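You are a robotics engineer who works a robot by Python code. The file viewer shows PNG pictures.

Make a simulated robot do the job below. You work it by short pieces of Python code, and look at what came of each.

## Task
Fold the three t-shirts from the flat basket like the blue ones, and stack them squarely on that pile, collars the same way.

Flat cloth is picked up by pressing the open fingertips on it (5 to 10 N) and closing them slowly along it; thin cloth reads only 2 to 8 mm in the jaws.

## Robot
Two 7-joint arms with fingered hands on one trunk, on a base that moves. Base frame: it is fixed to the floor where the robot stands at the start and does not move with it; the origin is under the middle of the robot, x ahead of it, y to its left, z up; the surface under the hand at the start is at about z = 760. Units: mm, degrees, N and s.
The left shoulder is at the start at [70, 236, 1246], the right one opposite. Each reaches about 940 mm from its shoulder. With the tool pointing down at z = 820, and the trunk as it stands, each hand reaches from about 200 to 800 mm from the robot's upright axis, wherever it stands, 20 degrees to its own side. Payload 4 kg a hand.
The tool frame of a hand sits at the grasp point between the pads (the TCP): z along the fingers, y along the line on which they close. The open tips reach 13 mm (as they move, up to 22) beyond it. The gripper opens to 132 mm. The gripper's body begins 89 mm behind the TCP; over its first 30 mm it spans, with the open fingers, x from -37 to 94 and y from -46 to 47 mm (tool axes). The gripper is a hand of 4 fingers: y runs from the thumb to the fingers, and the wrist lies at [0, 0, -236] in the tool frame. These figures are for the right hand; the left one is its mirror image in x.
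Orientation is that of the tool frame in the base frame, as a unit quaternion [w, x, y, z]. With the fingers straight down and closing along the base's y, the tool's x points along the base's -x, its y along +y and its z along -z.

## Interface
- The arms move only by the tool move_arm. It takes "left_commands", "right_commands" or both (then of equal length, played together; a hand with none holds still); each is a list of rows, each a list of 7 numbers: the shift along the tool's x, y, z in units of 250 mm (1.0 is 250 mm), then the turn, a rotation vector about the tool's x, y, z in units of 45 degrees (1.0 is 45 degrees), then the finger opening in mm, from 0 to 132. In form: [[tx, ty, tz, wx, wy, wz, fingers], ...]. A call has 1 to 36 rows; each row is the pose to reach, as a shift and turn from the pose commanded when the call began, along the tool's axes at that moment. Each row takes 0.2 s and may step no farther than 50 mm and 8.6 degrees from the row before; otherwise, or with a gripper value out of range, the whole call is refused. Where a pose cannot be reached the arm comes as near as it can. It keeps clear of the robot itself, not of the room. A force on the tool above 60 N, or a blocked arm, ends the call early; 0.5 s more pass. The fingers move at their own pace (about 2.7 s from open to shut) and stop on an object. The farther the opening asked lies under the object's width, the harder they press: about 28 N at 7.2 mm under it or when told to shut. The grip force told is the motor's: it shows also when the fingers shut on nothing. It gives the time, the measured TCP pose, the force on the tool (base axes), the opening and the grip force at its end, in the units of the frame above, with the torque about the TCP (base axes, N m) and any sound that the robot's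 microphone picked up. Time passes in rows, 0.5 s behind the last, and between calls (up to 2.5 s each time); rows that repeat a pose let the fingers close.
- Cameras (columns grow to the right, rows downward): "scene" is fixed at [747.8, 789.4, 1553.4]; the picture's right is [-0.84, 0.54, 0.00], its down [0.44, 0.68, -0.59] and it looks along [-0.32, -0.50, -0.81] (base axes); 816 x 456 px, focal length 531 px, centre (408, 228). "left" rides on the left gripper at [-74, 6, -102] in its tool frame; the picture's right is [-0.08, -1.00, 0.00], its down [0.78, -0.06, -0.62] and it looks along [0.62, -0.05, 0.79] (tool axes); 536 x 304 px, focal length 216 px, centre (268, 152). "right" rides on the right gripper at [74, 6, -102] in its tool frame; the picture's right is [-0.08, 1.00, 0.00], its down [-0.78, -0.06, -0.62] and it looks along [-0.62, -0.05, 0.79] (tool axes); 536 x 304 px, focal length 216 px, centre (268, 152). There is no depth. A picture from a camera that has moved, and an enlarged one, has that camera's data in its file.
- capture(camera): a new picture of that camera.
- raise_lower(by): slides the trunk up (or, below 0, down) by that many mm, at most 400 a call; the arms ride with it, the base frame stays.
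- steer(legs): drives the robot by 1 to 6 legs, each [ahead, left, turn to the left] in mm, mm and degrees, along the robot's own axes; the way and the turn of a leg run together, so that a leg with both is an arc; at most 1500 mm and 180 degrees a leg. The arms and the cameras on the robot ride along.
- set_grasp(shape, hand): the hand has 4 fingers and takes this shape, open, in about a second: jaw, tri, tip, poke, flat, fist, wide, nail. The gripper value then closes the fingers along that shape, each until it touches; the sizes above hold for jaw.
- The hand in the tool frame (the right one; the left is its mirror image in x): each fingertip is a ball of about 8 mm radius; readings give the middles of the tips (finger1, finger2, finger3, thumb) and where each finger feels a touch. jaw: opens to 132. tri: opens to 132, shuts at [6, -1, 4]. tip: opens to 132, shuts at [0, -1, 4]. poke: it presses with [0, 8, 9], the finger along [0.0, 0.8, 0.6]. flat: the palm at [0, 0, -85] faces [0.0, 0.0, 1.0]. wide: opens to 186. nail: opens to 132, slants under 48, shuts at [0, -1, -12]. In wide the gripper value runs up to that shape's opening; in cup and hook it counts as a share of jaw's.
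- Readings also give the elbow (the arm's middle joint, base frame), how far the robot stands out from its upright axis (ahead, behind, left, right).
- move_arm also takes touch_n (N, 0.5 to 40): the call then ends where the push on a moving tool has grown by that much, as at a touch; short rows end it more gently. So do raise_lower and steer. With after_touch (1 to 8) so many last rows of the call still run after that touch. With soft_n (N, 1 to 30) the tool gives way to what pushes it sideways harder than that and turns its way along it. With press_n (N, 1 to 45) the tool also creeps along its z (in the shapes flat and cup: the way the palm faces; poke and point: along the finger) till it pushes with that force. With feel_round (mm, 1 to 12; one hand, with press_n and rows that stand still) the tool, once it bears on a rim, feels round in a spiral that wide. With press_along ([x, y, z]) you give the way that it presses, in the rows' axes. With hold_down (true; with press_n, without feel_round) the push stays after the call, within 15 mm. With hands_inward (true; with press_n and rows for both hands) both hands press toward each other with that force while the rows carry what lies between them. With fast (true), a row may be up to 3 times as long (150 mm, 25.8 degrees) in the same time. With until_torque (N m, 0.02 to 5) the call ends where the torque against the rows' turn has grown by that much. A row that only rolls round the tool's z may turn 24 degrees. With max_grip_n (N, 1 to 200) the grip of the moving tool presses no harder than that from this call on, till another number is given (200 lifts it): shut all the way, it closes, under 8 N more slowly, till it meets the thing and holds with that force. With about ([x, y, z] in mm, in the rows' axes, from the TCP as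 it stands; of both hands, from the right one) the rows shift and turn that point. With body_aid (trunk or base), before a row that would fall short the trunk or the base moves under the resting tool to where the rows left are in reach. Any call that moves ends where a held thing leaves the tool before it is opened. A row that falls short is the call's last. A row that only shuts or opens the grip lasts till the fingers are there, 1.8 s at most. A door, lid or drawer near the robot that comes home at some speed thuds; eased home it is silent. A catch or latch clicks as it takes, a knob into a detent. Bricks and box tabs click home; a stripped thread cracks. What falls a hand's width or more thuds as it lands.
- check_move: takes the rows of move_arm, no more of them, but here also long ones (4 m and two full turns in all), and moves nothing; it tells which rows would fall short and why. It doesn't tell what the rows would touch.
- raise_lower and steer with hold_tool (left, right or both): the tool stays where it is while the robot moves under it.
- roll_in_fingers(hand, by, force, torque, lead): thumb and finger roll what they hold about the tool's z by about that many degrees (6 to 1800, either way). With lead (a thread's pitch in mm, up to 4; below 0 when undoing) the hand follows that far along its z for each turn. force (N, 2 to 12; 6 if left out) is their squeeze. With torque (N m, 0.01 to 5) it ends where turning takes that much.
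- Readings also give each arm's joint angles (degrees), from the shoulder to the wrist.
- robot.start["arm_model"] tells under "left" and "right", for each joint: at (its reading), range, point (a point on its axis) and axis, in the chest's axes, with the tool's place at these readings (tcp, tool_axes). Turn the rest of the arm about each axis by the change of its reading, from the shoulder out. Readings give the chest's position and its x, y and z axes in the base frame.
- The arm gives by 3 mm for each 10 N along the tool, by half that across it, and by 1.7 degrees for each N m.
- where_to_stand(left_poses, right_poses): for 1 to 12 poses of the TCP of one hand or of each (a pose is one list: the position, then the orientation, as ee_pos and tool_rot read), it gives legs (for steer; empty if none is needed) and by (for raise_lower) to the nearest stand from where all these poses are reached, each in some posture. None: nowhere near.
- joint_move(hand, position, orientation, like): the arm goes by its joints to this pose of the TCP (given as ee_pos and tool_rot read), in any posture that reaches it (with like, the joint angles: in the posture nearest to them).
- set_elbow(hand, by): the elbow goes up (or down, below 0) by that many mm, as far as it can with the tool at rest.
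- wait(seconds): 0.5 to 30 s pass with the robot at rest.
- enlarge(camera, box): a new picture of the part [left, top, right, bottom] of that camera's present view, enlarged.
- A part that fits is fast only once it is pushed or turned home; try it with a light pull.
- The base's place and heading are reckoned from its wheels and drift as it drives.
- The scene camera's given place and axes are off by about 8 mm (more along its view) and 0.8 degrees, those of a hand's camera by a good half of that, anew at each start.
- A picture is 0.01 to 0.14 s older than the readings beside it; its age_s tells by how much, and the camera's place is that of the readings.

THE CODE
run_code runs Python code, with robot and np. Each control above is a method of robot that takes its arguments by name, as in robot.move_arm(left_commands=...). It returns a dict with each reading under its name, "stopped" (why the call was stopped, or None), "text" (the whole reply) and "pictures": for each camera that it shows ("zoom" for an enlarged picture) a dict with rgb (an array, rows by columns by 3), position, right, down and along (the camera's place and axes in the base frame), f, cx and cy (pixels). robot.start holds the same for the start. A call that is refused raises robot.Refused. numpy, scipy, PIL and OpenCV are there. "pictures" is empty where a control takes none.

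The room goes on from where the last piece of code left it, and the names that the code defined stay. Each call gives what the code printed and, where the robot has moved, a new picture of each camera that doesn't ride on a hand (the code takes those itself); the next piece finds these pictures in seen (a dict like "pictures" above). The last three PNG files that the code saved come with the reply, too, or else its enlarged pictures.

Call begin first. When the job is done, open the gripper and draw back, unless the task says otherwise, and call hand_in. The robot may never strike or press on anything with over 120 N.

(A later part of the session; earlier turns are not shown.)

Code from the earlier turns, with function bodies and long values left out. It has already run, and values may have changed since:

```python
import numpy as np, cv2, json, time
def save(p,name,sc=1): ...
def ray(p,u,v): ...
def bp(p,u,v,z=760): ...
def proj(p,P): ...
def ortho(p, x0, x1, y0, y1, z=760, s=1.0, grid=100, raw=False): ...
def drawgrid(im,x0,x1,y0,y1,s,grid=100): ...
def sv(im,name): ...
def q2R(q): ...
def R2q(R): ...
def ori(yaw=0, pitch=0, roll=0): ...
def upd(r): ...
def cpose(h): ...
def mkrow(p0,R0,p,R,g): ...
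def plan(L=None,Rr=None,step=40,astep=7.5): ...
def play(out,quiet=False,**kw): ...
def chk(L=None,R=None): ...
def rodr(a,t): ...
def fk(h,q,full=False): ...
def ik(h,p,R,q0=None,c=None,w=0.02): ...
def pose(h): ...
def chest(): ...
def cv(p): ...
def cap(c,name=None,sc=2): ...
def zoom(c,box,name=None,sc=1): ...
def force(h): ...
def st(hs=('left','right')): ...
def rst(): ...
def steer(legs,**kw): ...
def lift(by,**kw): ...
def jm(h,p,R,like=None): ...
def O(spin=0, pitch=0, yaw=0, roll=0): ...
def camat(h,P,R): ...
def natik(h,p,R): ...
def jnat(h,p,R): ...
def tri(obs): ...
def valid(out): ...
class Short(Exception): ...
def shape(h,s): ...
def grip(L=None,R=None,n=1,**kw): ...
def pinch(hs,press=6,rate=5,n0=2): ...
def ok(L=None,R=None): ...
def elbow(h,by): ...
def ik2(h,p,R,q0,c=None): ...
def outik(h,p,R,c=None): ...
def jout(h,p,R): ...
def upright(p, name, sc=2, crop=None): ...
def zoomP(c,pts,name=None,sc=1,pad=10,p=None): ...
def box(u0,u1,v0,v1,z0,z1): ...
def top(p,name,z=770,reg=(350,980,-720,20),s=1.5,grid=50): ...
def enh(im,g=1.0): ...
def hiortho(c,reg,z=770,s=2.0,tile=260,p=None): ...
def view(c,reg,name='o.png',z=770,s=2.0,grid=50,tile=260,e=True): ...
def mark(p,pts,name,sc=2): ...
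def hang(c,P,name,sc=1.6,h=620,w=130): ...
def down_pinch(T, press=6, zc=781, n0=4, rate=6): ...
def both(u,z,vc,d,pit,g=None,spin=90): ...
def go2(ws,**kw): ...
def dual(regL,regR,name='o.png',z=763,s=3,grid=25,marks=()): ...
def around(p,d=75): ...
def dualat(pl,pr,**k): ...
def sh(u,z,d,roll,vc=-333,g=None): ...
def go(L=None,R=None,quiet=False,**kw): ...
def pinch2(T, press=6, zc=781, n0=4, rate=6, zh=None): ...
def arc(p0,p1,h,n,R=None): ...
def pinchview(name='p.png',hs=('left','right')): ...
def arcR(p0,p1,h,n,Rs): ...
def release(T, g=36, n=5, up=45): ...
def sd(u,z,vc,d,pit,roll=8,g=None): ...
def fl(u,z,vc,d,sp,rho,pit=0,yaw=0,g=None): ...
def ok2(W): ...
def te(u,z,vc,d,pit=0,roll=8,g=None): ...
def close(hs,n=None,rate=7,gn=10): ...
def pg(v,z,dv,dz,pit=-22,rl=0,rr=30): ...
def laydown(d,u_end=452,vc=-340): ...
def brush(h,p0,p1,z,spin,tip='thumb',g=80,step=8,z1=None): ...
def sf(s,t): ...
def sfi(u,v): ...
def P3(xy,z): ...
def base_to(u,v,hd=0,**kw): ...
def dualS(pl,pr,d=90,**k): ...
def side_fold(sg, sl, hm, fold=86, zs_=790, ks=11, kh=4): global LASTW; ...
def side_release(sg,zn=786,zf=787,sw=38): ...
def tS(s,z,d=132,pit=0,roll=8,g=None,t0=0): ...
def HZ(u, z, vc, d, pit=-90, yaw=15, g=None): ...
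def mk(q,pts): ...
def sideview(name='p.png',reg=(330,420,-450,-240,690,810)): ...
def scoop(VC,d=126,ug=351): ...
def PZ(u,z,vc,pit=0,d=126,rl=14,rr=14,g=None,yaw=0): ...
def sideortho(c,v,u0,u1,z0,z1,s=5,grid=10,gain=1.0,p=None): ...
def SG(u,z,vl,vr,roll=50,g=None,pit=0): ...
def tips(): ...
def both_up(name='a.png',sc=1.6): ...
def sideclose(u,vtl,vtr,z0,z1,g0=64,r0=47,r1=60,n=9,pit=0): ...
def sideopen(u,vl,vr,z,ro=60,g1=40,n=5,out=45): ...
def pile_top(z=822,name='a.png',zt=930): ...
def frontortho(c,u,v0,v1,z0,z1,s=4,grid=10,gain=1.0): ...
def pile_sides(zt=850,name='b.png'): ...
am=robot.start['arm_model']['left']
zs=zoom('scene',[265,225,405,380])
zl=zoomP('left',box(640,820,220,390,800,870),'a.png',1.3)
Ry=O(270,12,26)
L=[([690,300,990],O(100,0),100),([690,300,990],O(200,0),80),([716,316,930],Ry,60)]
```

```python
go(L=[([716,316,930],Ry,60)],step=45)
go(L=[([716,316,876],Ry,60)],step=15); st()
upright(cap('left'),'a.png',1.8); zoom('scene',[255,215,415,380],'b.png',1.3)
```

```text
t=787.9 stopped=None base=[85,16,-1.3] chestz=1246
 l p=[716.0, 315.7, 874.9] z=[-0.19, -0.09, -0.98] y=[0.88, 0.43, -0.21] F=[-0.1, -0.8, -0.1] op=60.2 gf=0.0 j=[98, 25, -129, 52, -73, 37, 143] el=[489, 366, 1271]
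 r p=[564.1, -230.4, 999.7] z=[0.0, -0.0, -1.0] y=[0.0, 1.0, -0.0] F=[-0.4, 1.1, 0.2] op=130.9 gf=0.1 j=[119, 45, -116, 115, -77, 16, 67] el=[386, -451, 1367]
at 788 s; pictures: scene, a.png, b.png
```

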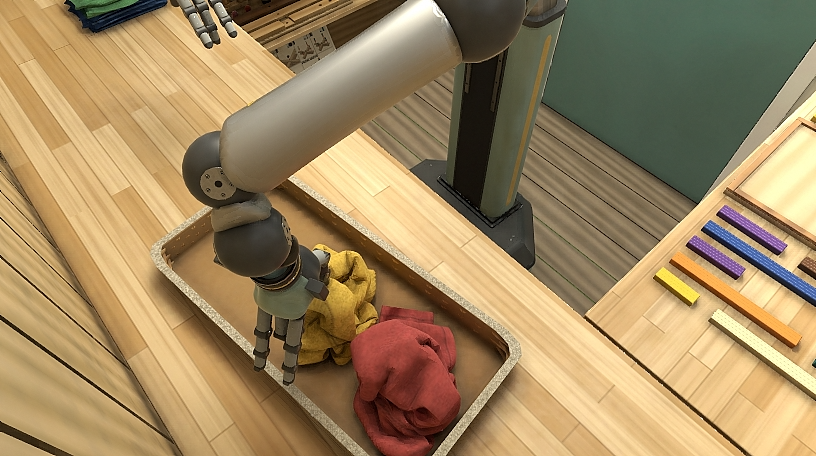

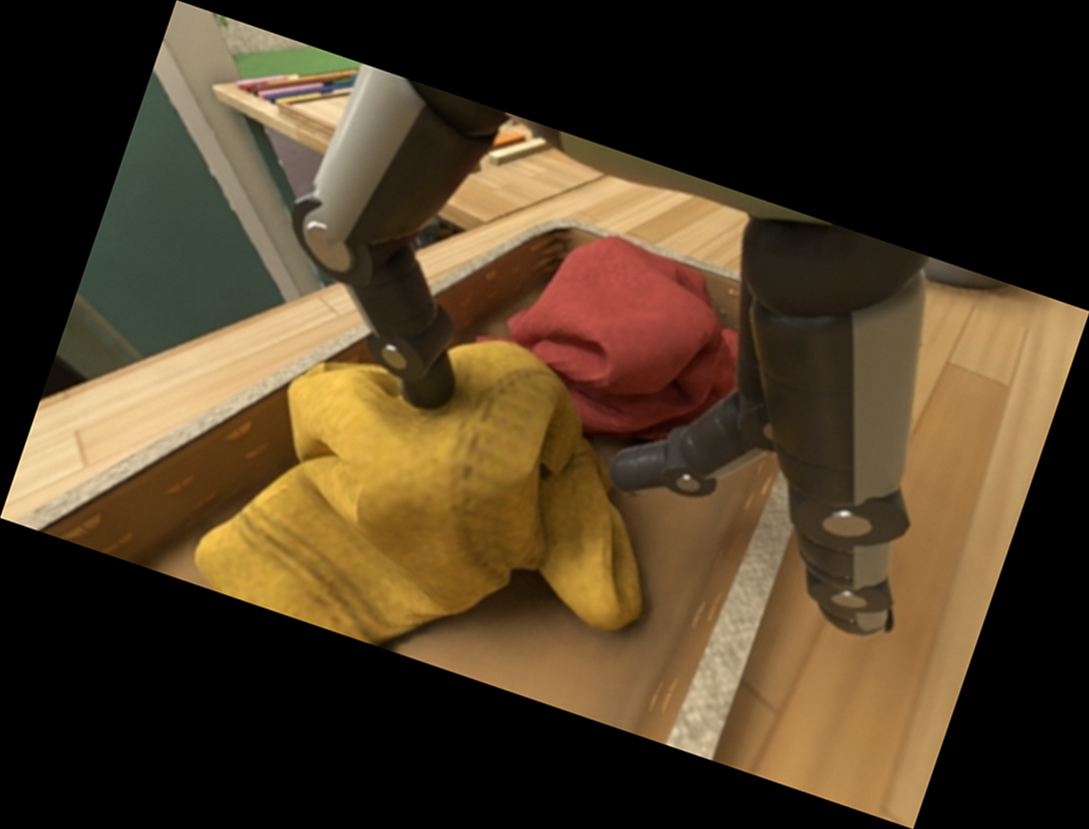

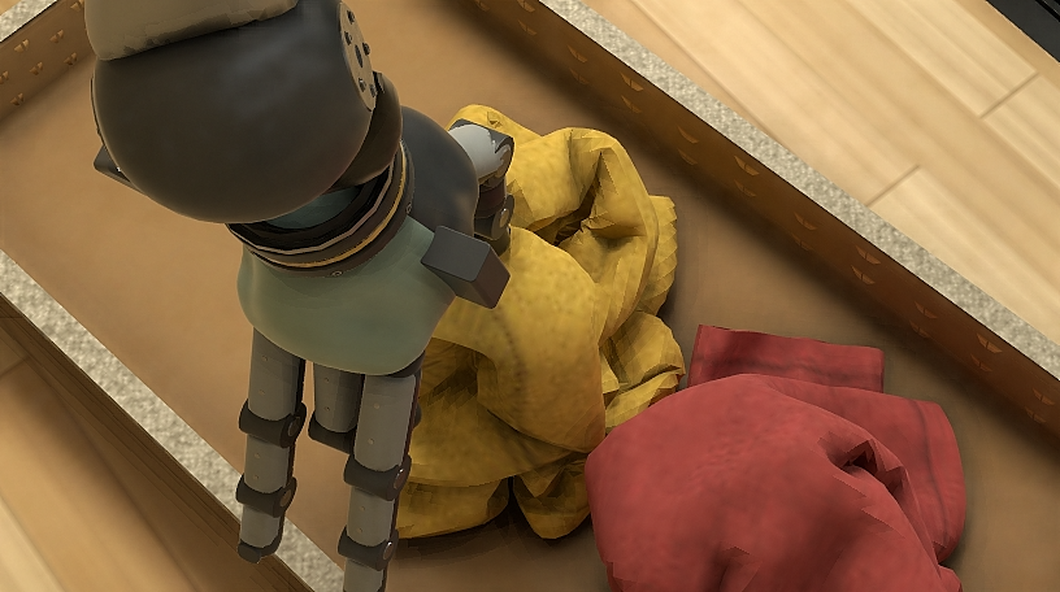

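```python
p,R=cpose('left'); y=R.as_matrix()[:,1].copy(); y[2]=0
rows=[(p+[0,0,-5],R,60),(p+[0,0,-10],R,60)]+[(p+[0,0,-10-2*(i+1)/9]-y*16*(i+1)/9,R,60*(1-(i+1)/9)) for i in range(9)]
rows+= [rows[-1]]*3
r=play({'left':rows},max_grip_n=12); st(); tips()
upright(cap('left'),'a.png',1.8)
go(L=[(cpose('left')[0]+[0,0,60],O(270,4,20))],step=20); st()
upright(cap('left'),'b.png',1.8)
```

```text
t=791.1 stopped=None base=[85,16,-1.3] chestz=1246
 l p=[702.1, 309.3, 864.0] z=[-0.19, -0.09, -0.98] y=[0.88, 0.43, -0.21] F=[0.4, 0.5, -0.1] op=0.3 gf=11.8 j=[97, 28, -126, 58, -72, 32, 146] el=[482, 381, 1266]
 r p=[564.2, -230.3, 999.6] z=[0.0, -0.0, -1.0] y=[0.0, 1.0, -0.0] F=[-0.0, -0.9, -0.3] op=130.9 gf=0.0 j=[119, 45, -116, 115, -77, 16, 67] el=[386, -451, 1367]
left [[-23.0, 98.0, -8.0], [0.0, 7.0, 7.0], [23.0, 101.0, -11.0], [-1.0, -12.0, 5.0]]
right [[23.0, 101.0, -11.0], [0.0, 74.0, 5.0], [-23.0, 100.0, -10.0], [1.0, -76.0, 3.0]]
t=792.4 stopped=None base=[85,16,-1.3] chestz=1246
 l p=[702.3, 310.7, 924.7] z=[-0.07, -0.03, -1.0] y=[0.94, 0.34, -0.07] F=[0.1, -0.5, -0.7] op=0.3 gf=11.8 j=[107, 35, -124, 74, -72, 23, 150] el=[458, 417, 1317]
 r p=[563.9, -230.2, 999.8] z=[0.0, -0.0, -1.0] y=[0.0, 1.0, -0.0] F=[1.0, 0.5, 0.0] op=130.9 gf=0.1 j=[119, 45, -116, 115, -77, 16, 67] el=[386, -451, 1367]
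at 793 s; pictures: scene, a.png, b.png
```

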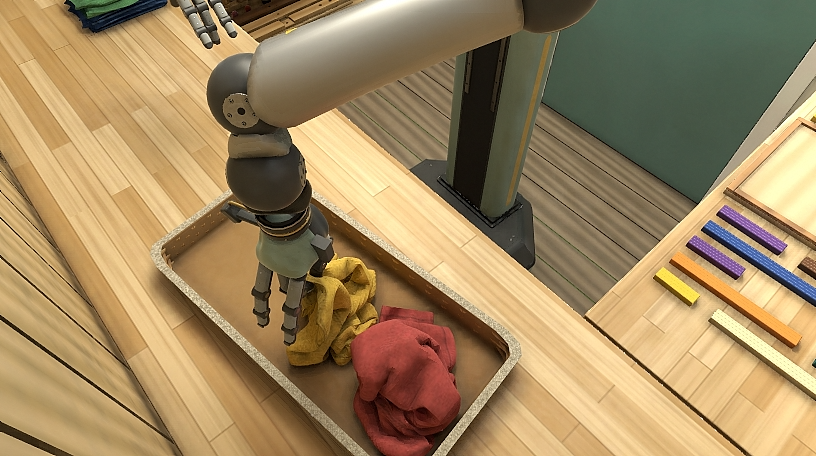

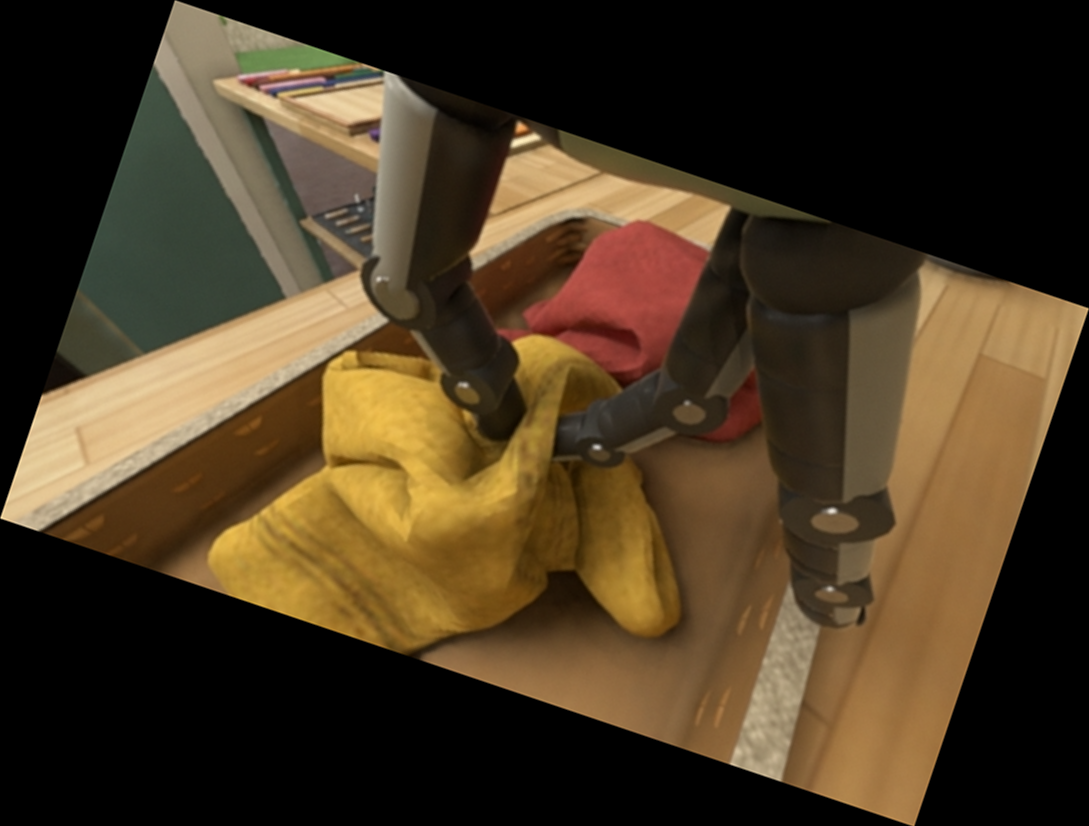

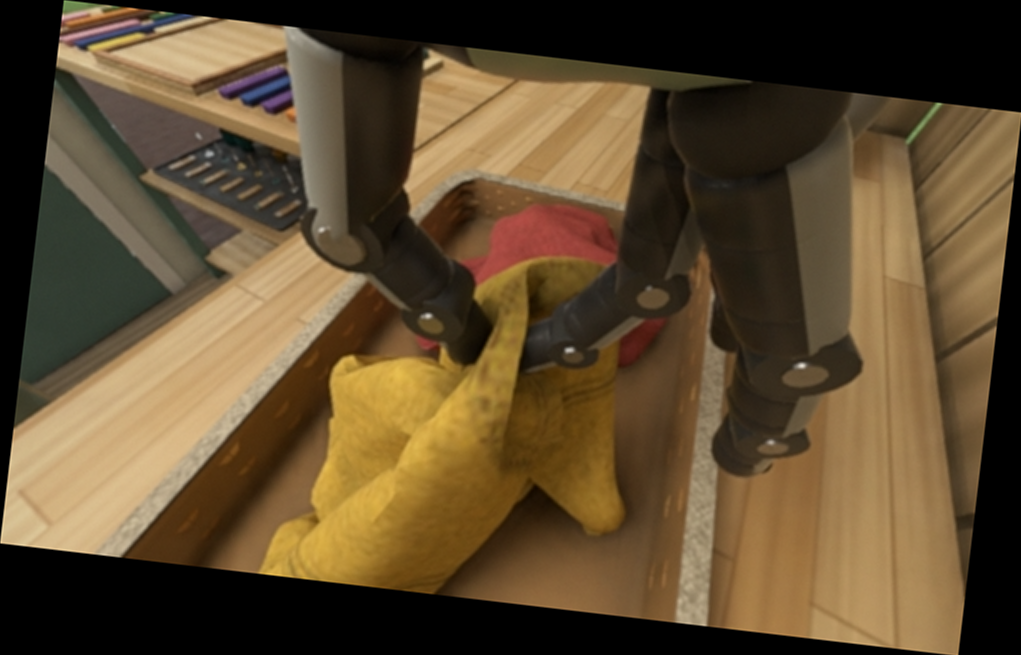

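```python
go(L=[([690,270,1030],O(270,0,5))],step=25)
lift(230)
go(L=[([690,240,1290],O(270,0,0))],R=[([600,-200,1180],O(90,-65,35),132)],step=30); st()
hang('right',[690,240,1290],'a.png',w=170)
```

```text
t=805.4 stopped=None base=[85,16,-1.3] chestz=1458
 l p=[690.0, 240.0, 1290.9] z=[0.0, -0.0, -1.0] y=[1.0, 0.0, 0.0] F=[-0.2, -0.2, -0.4] op=0.3 gf=12.1 j=[126, 29, -125, 84, -77, 32, 140] el=[432, 389, 1629]
 r p=[601.3, -199.5, 1182.0] z=[0.74, 0.52, -0.42] y=[-0.34, -0.24, -0.91] F=[-0.6, -0.2, 0.7] op=130.9 gf=0.0 j=[89, 83, -125, 134, 8, -17, -109] el=[209, -564, 1438]
at 806 s; pictures: scene, a.png
```

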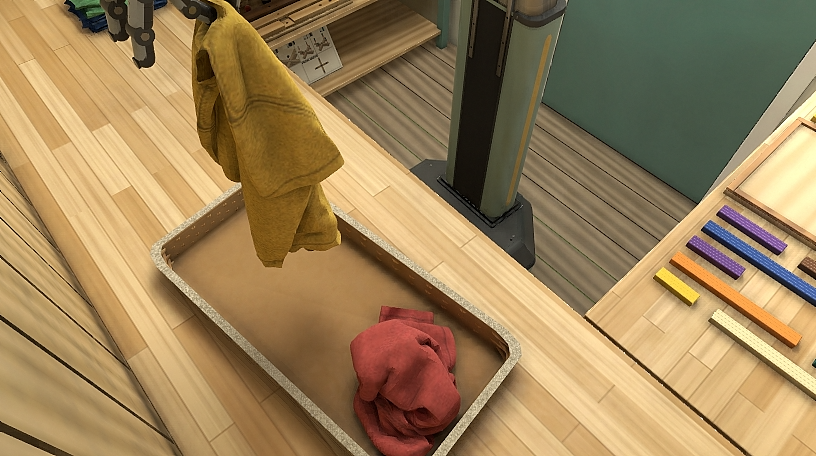

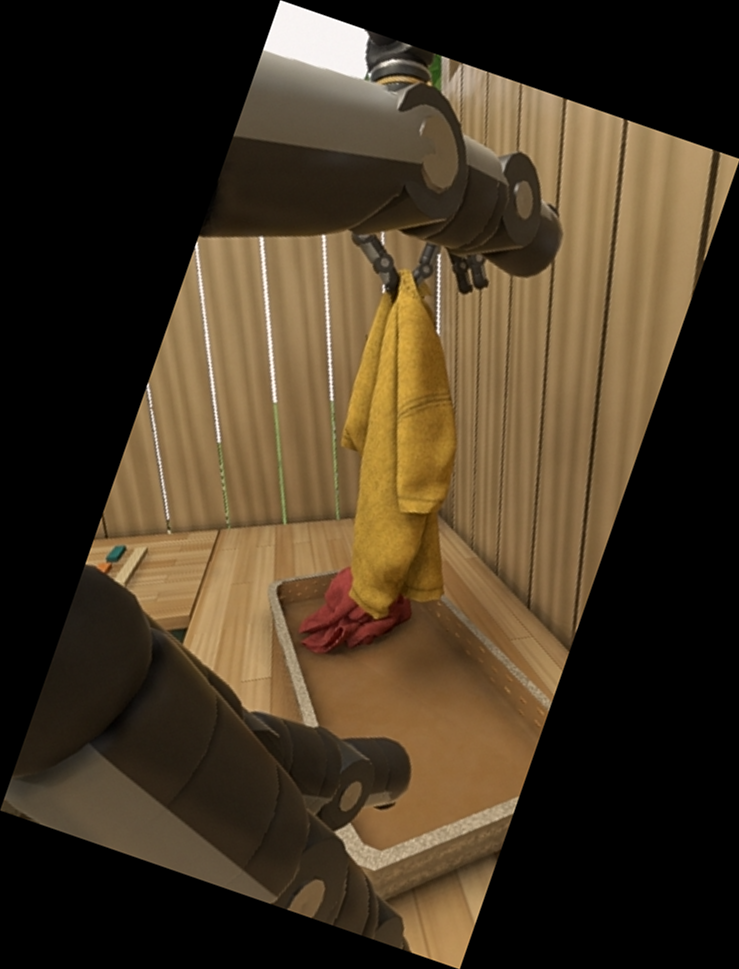

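```python
go(L=[([690,200,1290],O(180,0,0))],R=[([560,-300,1200],O(90,-40,15),132)],step=30)
go(L=[([690,120,1290],O(90,0,0))],step=30); st()
base_to(85,-335); st()
go(L=[([720,-335,1260],O(90,-15,0))],R=[([560,-700,1150],O(90,-65,40),132)],step=30); st()
hang('right',[720,-335,1260],'a.png',w=170)
```

```text
t=811.8 stopped=None base=[85,16,-1.3] chestz=1460
 l p=[690.3, 118.6, 1291.7] z=[0.01, -0.0, -1.0] y=[-1.0, -0.0, -0.01] F=[-0.2, -0.1, -0.7] op=0.3 gf=11.8 j=[128, 13, -129, 82, -66, 40, -24] el=[445, 298, 1655]
 r p=[560.0, -299.1, 1200.3] z=[0.62, 0.17, -0.76] y=[-0.74, -0.2, -0.65] F=[0.6, -0.9, 0.1] op=130.9 gf=0.0 j=[105, 89, -108, 141, -52, -24, -63] el=[180, -572, 1458]
t=814.5 stopped=None base=[84,-338,-0.9] chestz=1460
 l p=[692.1, -227.6, 1291.6] z=[0.01, -0.0, -1.0] y=[-1.0, -0.01, -0.01] F=[-0.0, -0.2, -0.6] op=0.3 gf=12.3 j=[128, 14, -129, 82, -66, 40, -24] el=[446, -51, 1656]
 r p=[561.5, -647.7, 1202.5] z=[0.62, 0.17, -0.76] y=[-0.74, -0.21, -0.65] F=[-0.4, 0.1, -1.4] op=130.9 gf=0.2 j=[105, 89, -108, 141, -53, -24, -63] el=[186, -923, 1464]
t=816.5 stopped=None base=[84,-339,-0.9] chestz=1460
 l p=[718.8, -336.6, 1260.6] z=[0.26, 0.0, -0.97] y=[-0.97, -0.0, -0.26] F=[-0.6, 0.1, -1.2] op=0.3 gf=11.3 j=[123, 4, -123, 83, -61, 21, -9] el=[465, -108, 1636]
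 r p=[561.2, -700.5, 1149.8] z=[0.69, 0.59, -0.42] y=[-0.33, -0.27, -0.91] F=[-0.1, 0.1, 0.6] op=130.9 gf=0.1 j=[93, 102, -127, 119, -3, 17, -118] el=[97, -920, 1438]
at 817 s; pictures: scene, a.png
```

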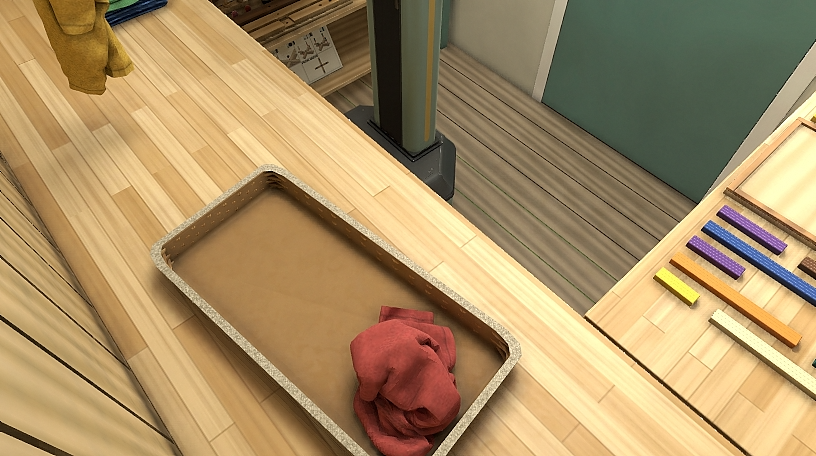

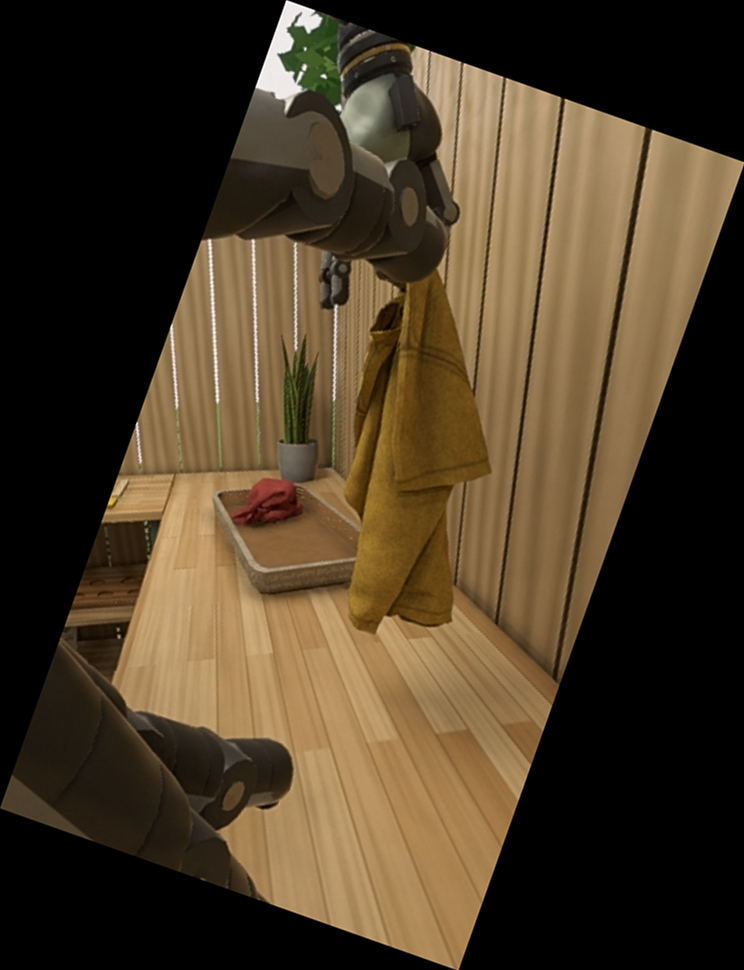

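```python
go(R=[([520,-680,1200],O(60,-20,0),132)],L=[([860,-335,1270],O(90,-42,0))],step=35)
lift(-110); st()
go(L=[([860,-335,1150],O(90,-42,0))],step=35)
lift(-105); 
go(L=[([760,-335,965],O(90,-28,0)),([630,-335,865],O(90,-10,0)),([540,-335,825],O(90,0,0)),([490,-335,800],O(90,0,0))],step=26); st()
view('scene',(400,980,-600,-80),'a.png',z=775,s=1.8,grid=50,e=True,tile=300)
cap('left','b.png',1.8)
```

```text
t=825.2 stopped=None base=[84,-339,-0.9] chestz=1350
 l p=[859.8, -334.8, 1161.7] z=[0.67, -0.0, -0.74] y=[-0.74, -0.0, -0.67] F=[0.7, -0.5, 0.2] op=0.3 gf=12.4 j=[115, 3, -124, 73, -53, -7, -16] el=[487, -121, 1484]
 r p=[520.9, -681.7, 1089.4] z=[0.34, 0.0, -0.94] y=[-0.81, 0.5, -0.29] F=[0.1, -0.1, 0.0] op=130.9 gf=0.0 j=[104, 78, -96, 138, -82, -10, -1] el=[248, -909, 1373]
t=833.8 stopped=None base=[84,-339,-0.9] chestz=1244
 l p=[493.0, -334.2, 795.4] z=[-0.0, -0.0, -1.0] y=[-1.0, -0.0, 0.0] F=[-0.5, 0.2, 0.2] op=0.3 gf=12.0 j=[95, 7, -122, 108, -58, -4, 9] el=[511, -92, 1258]
 r p=[521.7, -681.1, 983.4] z=[0.34, 0.0, -0.94] y=[-0.81, 0.5, -0.29] F=[-0.3, -0.7, 0.1] op=130.9 gf=0.0 j=[104, 78, -97, 138, -82, -10, -1] el=[249, -911, 1266]
at 834 s; pictures: scene, a.png, b.png
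```

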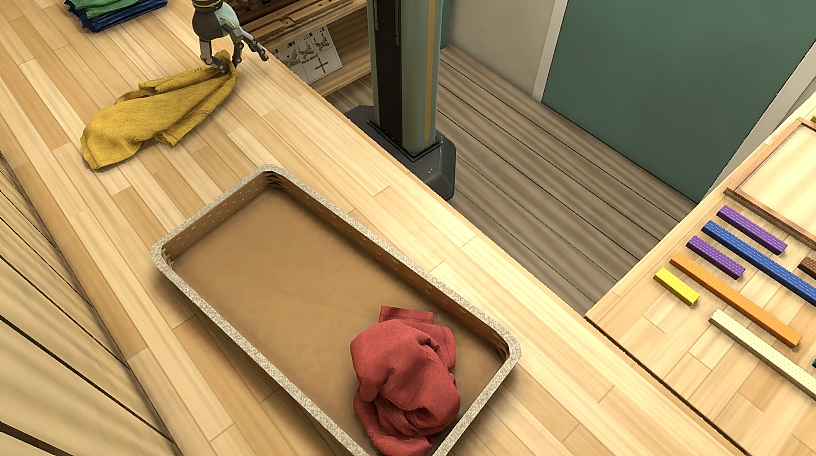

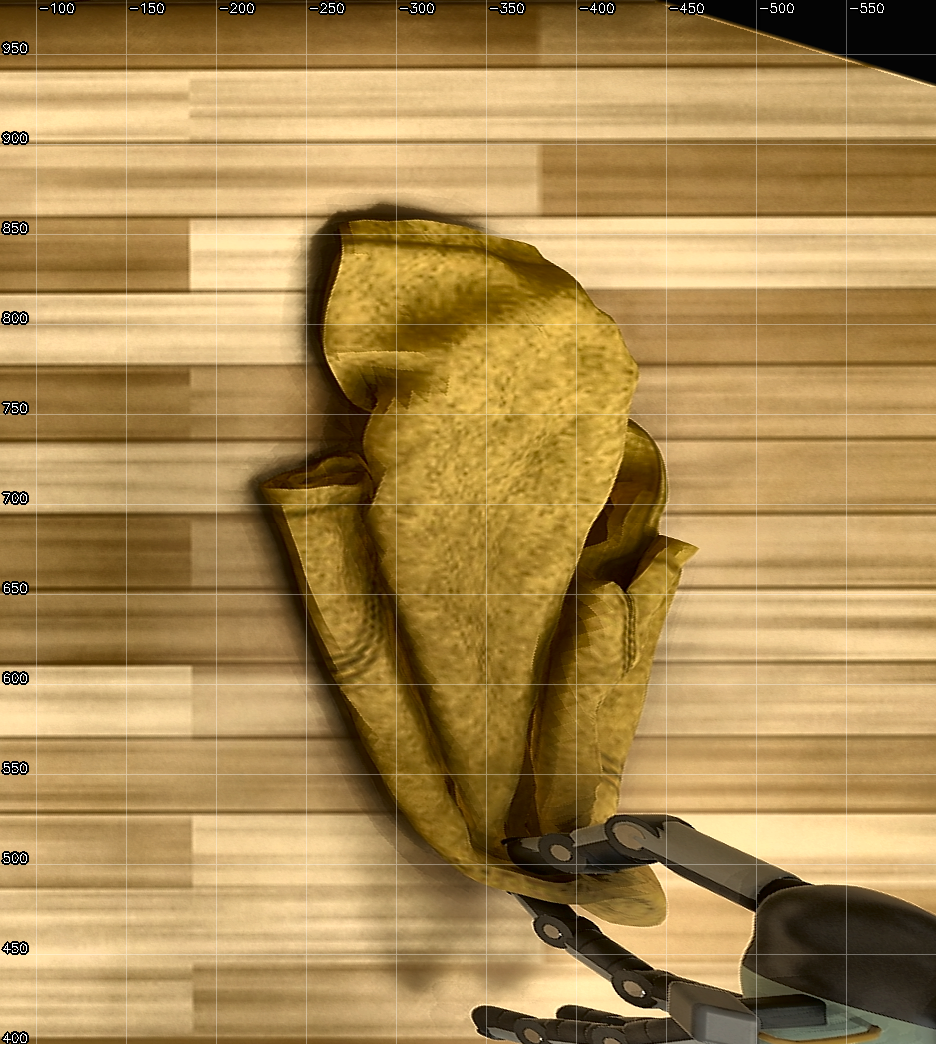

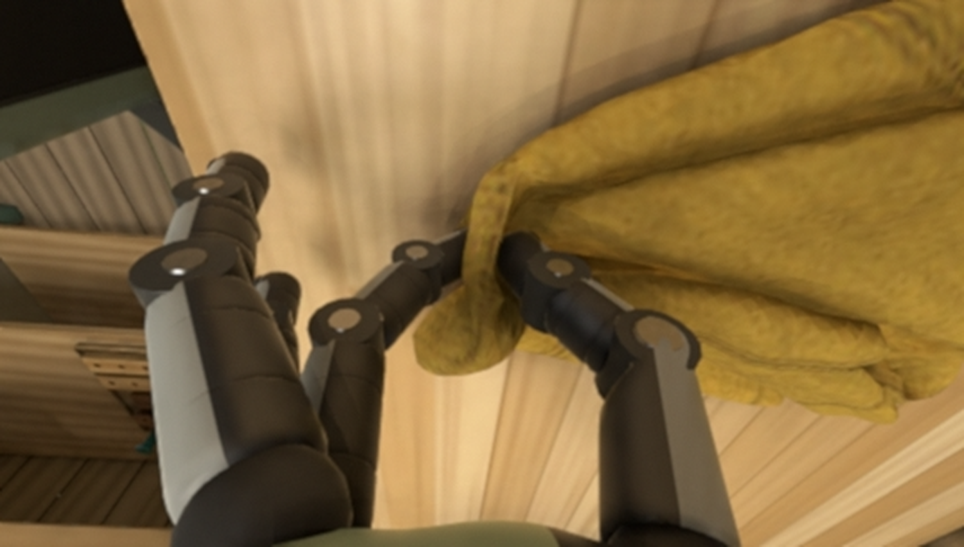

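```python
go(L=[([490,-335,786],O(90,0))],step=12)
release({'left':(-14,0)},g=40,up=60)
go(L=[([520,-180,900],O(180,0),132)],R=[([520,-500,900],O(0,0),132)],step=45); st()
view('left',(450,780,-380,-130),'a.png',z=778,s=3,grid=25,e=True)
view('right',(430,780,-550,-300),'b.png',z=778,s=3,grid=25,e=True)
```

```text
t=841.0 stopped=None base=[84,-339,-0.9] chestz=1244
 l p=[521.6, -179.0, 898.5] z=[0.0, 0.0, -1.0] y=[-0.0, -1.0, -0.0] F=[-0.9, 0.5, -0.1] op=131.6 gf=0.1 j=[105, 38, -115, 123, -70, 1, 84] el=[451, 80, 1306]
 r p=[519.7, -501.7, 899.8] z=[-0.0, -0.0, -1.0] y=[-0.0, 1.0, -0.0] F=[-0.1, -0.2, 0.6] op=130.9 gf=0.1 j=[104, 36, -113, 121, -72, 2, 82] el=[445, -758, 1301]
at 841 s; pictures: scene, a.png, b.png
```

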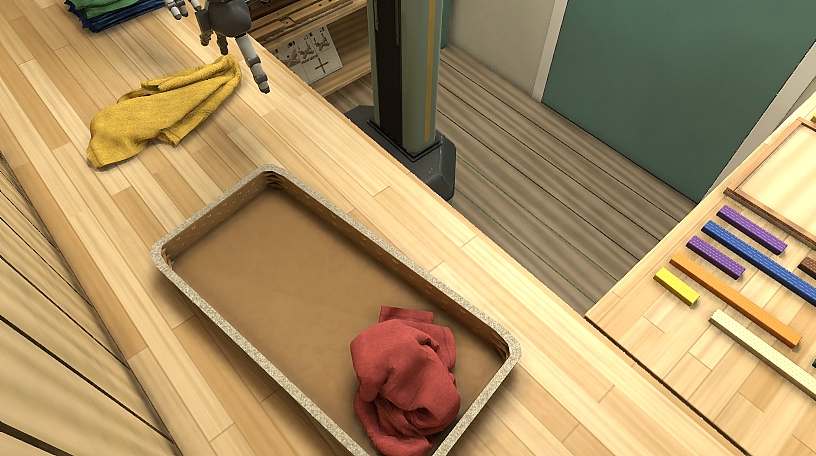

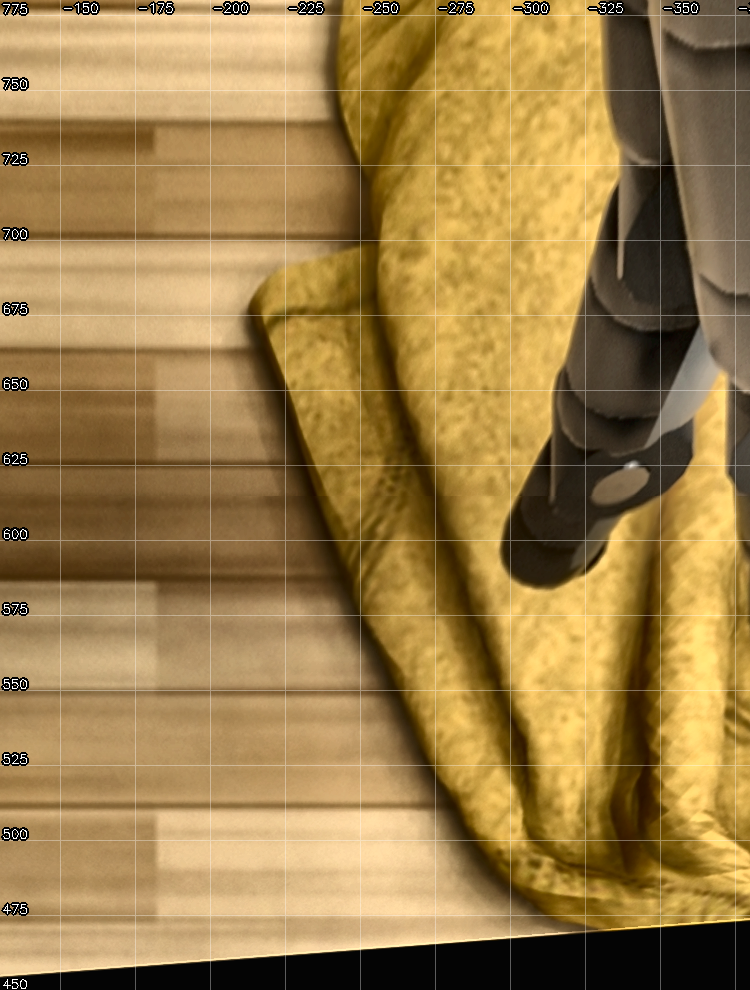

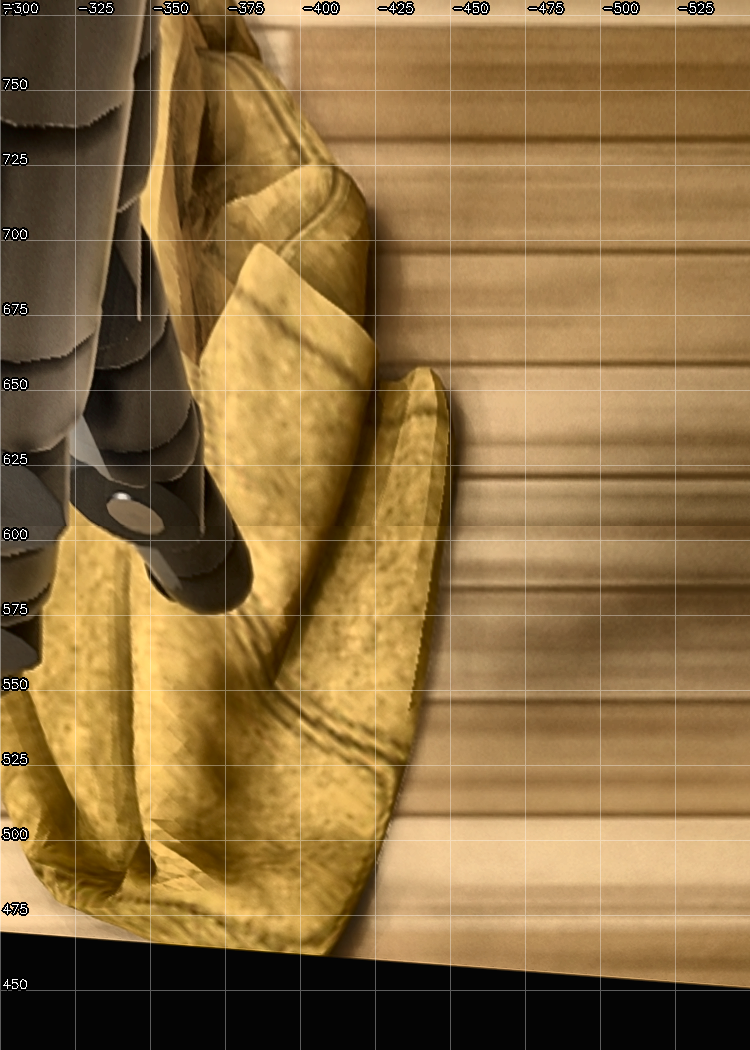

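```python
zoom('scene',[140,80,250,160],'a.png',1.6)
go(L=[([600,-150,850],O(90,0,0,roll=-30),132),([620,-190,805],O(90,0,0,roll=-35),132)],step=40); st()
upright(zoomP('left',box(480,760,-300,-200,760,810)),'b.png',2)
```

```text
t=844.5 stopped=None base=[84,-339,-0.9] chestz=1243
 l p=[623.0, -189.6, 801.9] z=[-0.01, -0.57, -0.82] y=[-1.0, 0.0, 0.0] F=[0.1, 0.4, -0.5] op=131.6 gf=0.0 j=[89, 48, -123, 94, -30, 21, -39] el=[421, 131, 1220]
 r p=[519.9, -501.2, 899.9] z=[-0.0, -0.0, -1.0] y=[-0.0, 1.0, -0.0] F=[-0.4, -0.4, -1.4] op=130.9 gf=0.1 j=[105, 35, -114, 121, -71, 3, 83] el=[445, -757, 1306]
at 844 s; pictures: scene, a.png, b.png
```

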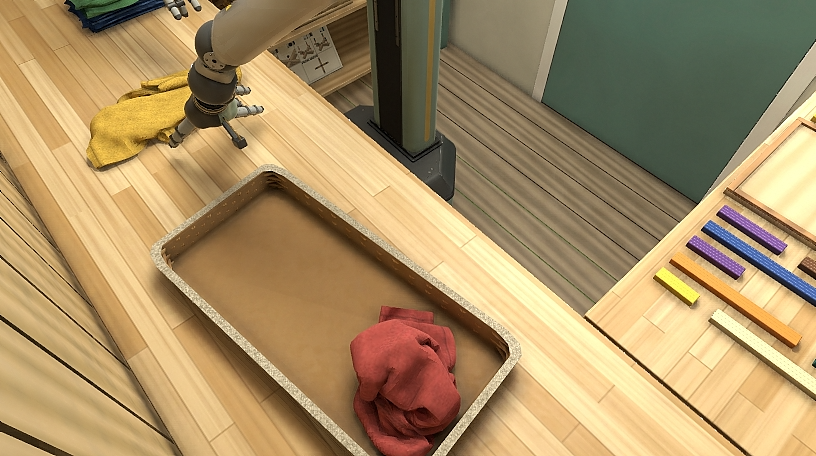

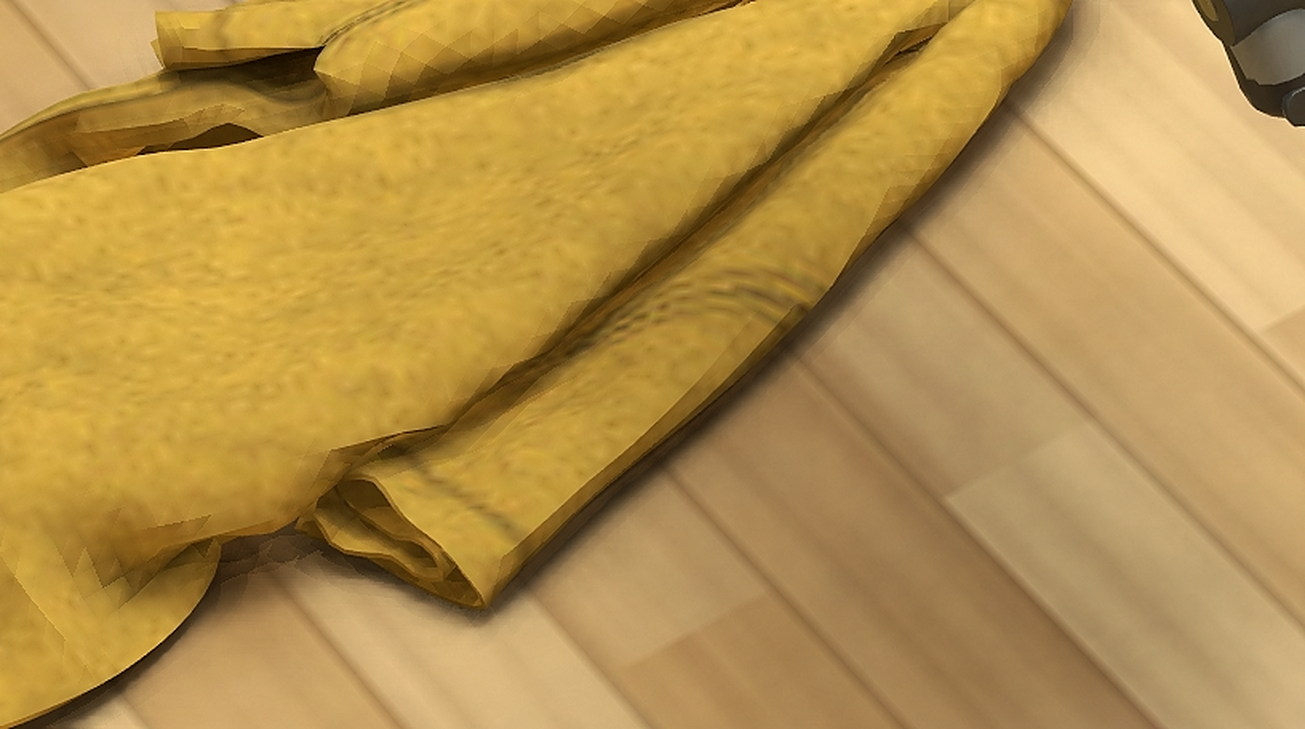

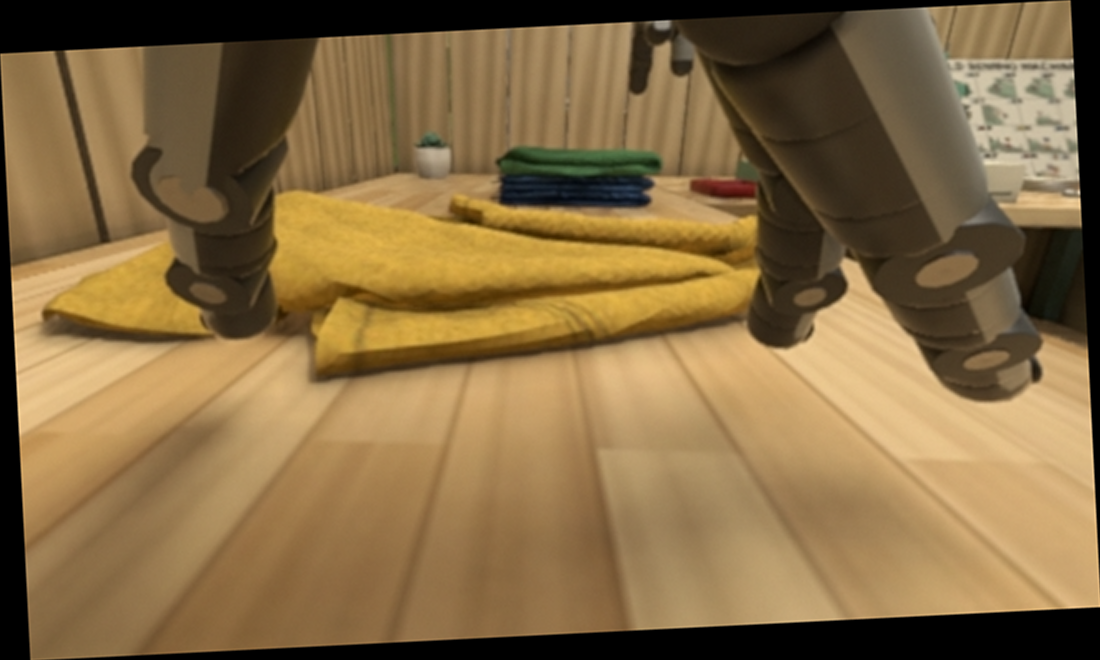

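```python
def hd(a): return np.array([np.cos(np.radians(a)),np.sin(np.radians(a))])
def OT(spin,tilt=0): # closing line by spin, finger side raised by tilt
    return O(90,tilt,spin-90)
eL=np.array([583,-253.]); eR=np.array([523,-431.])
sL,sR=23,165
pL=eL+hd(sL-90)*(-6); pR=eR+hd(sR-90)*(-5)
L=[([600,-180,880],O(70,0,0,roll=-10),60),([*pL,850],OT(sL,5),34)]
R=[([530,-500,900],O(90,0),60),([*pR,850],OT(sR,5),34)]
print(ok(L=L,R=R)); go(L=L[:1],R=R[:1],step=45); go(L=L[1:],R=R[1:],step=45); st()
dual(around(eL,80),around(eR,80),marks=(eL,eR),z=766,s=3)
```

```text
ok
t=850.1 stopped=None base=[84,-339,-0.9] chestz=1246
 l p=[580.7, -247.0, 848.0] z=[-0.03, 0.08, -1.0] y=[-0.39, 0.92, 0.09] F=[0.4, -0.5, 0.8] op=33.2 gf=0.1 j=[106, 14, -128, 100, -59, 10, -72] el=[500, -53, 1320]
 r p=[520.6, -437.5, 850.1] z=[-0.02, -0.09, -1.0] y=[-0.25, -0.96, 0.09] F=[-0.4, -0.4, 0.1] op=34.3 gf=0.1 j=[106, 14, -126, 112, -60, 5, -73] el=[483, -638, 1326]
at 850 s; pictures: scene, o.png
```

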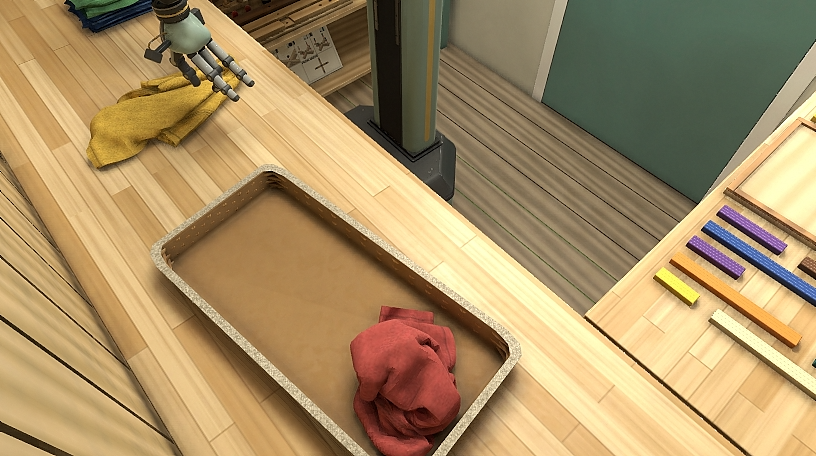

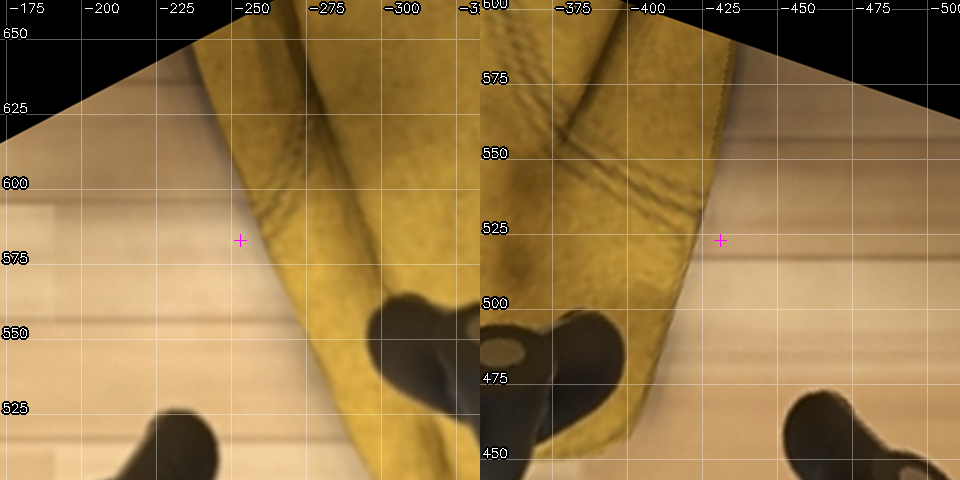

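```python
eL=np.array([581,-258.]); eR=np.array([521,-427.]); sL,sR=23,163
pinch2({'left':(eL+hd(sL-90)*(-5),OT(sL,5),34,hd(sL-90)*14),'right':(eR+hd(sR-90)*(-4),OT(sR,5),34,hd(sR-90)*14)},zh=812)
pinchview('a.png')
pl,pr=pose('left')[0],pose('right')[0]
go(L=[(pl+[-5,5,50],OT(sL+15,2))],R=[(pr+[0,-5,50],OT(sR-15,2))],step=16); st()
zoom('scene',[60,0,300,180],'b.png',1.4)
```

```text
left pinched at [ 584.7 -267.8  777.8] op 0.1 F [ 0.5 -1.1  4.9]
right pinched at [ 522.5 -418.7  776.3] op 0.0 F [0.3 1.3 5.9]
t=857.2 stopped=None base=[84,-339,-0.9] chestz=1242
 l p=[579.6, -260.5, 825.7] z=[-0.02, 0.03, -1.0] y=[-0.62, 0.78, 0.04] F=[0.5, -0.7, -0.2] op=0.1 gf=11.6 j=[100, 16, -123, 100, -61, 5, -59] el=[503, -38, 1284]
 r p=[521.1, -424.8, 825.8] z=[-0.02, -0.03, -1.0] y=[-0.53, -0.85, 0.03] F=[-0.0, -0.1, -0.6] op=0.0 gf=12.2 j=[99, 18, -120, 110, -63, 0, -59] el=[491, -662, 1278]
at 857 s; pictures: scene, a.png, b.png
```

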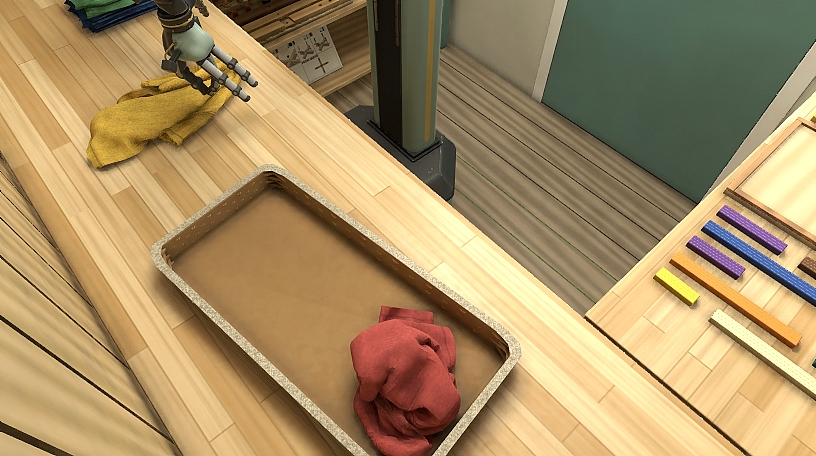

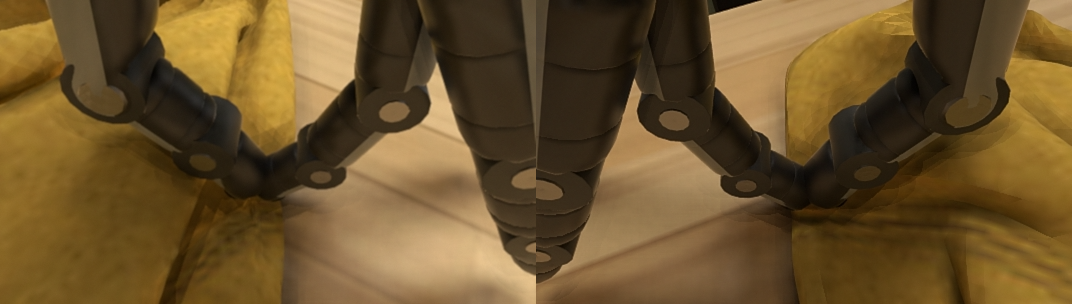

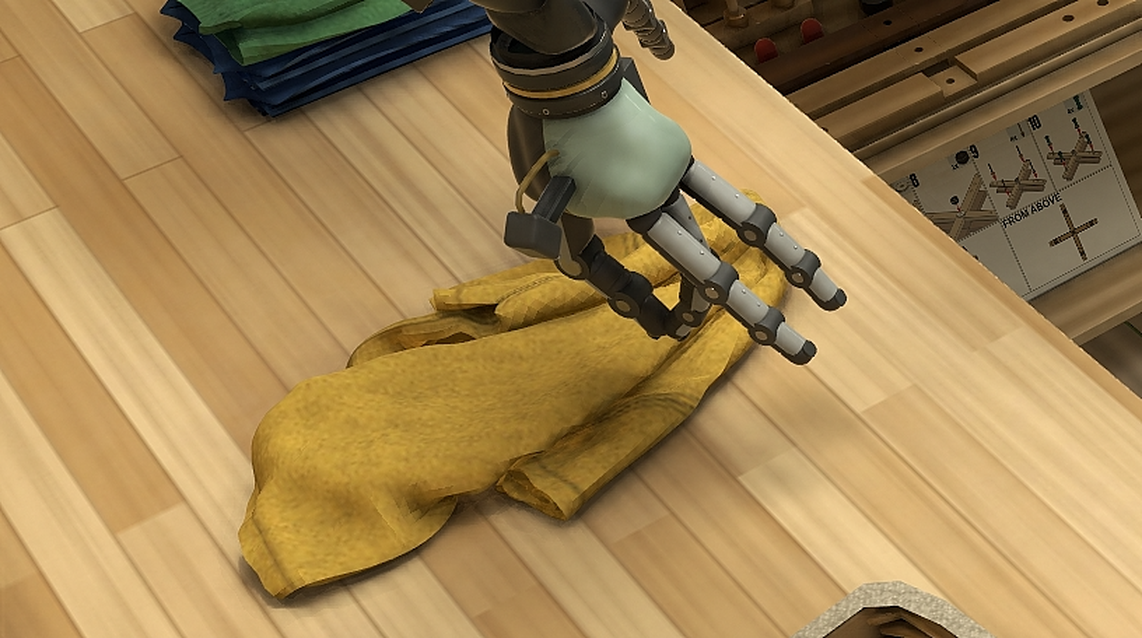

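```python
pinch2({'left':(eL+hd(sL-90)*0,OT(sL,0),38,hd(sL-90)*14),'right':(eR+hd(sR-90)*1,OT(sR,0),38,hd(sR-90)*14)},zh=815,zc=779,press=7,n0=5)
pinchview('a.png')
```

```text
left pinched at [ 585.8 -270.9  778.2] op 0.0 F [ 0.5 -1.3  6.7]
right pinched at [ 524.8 -411.6  775.7] op 0.2 F [1.1 0.  7. ]
at 865 s; pictures: scene, a.png
```

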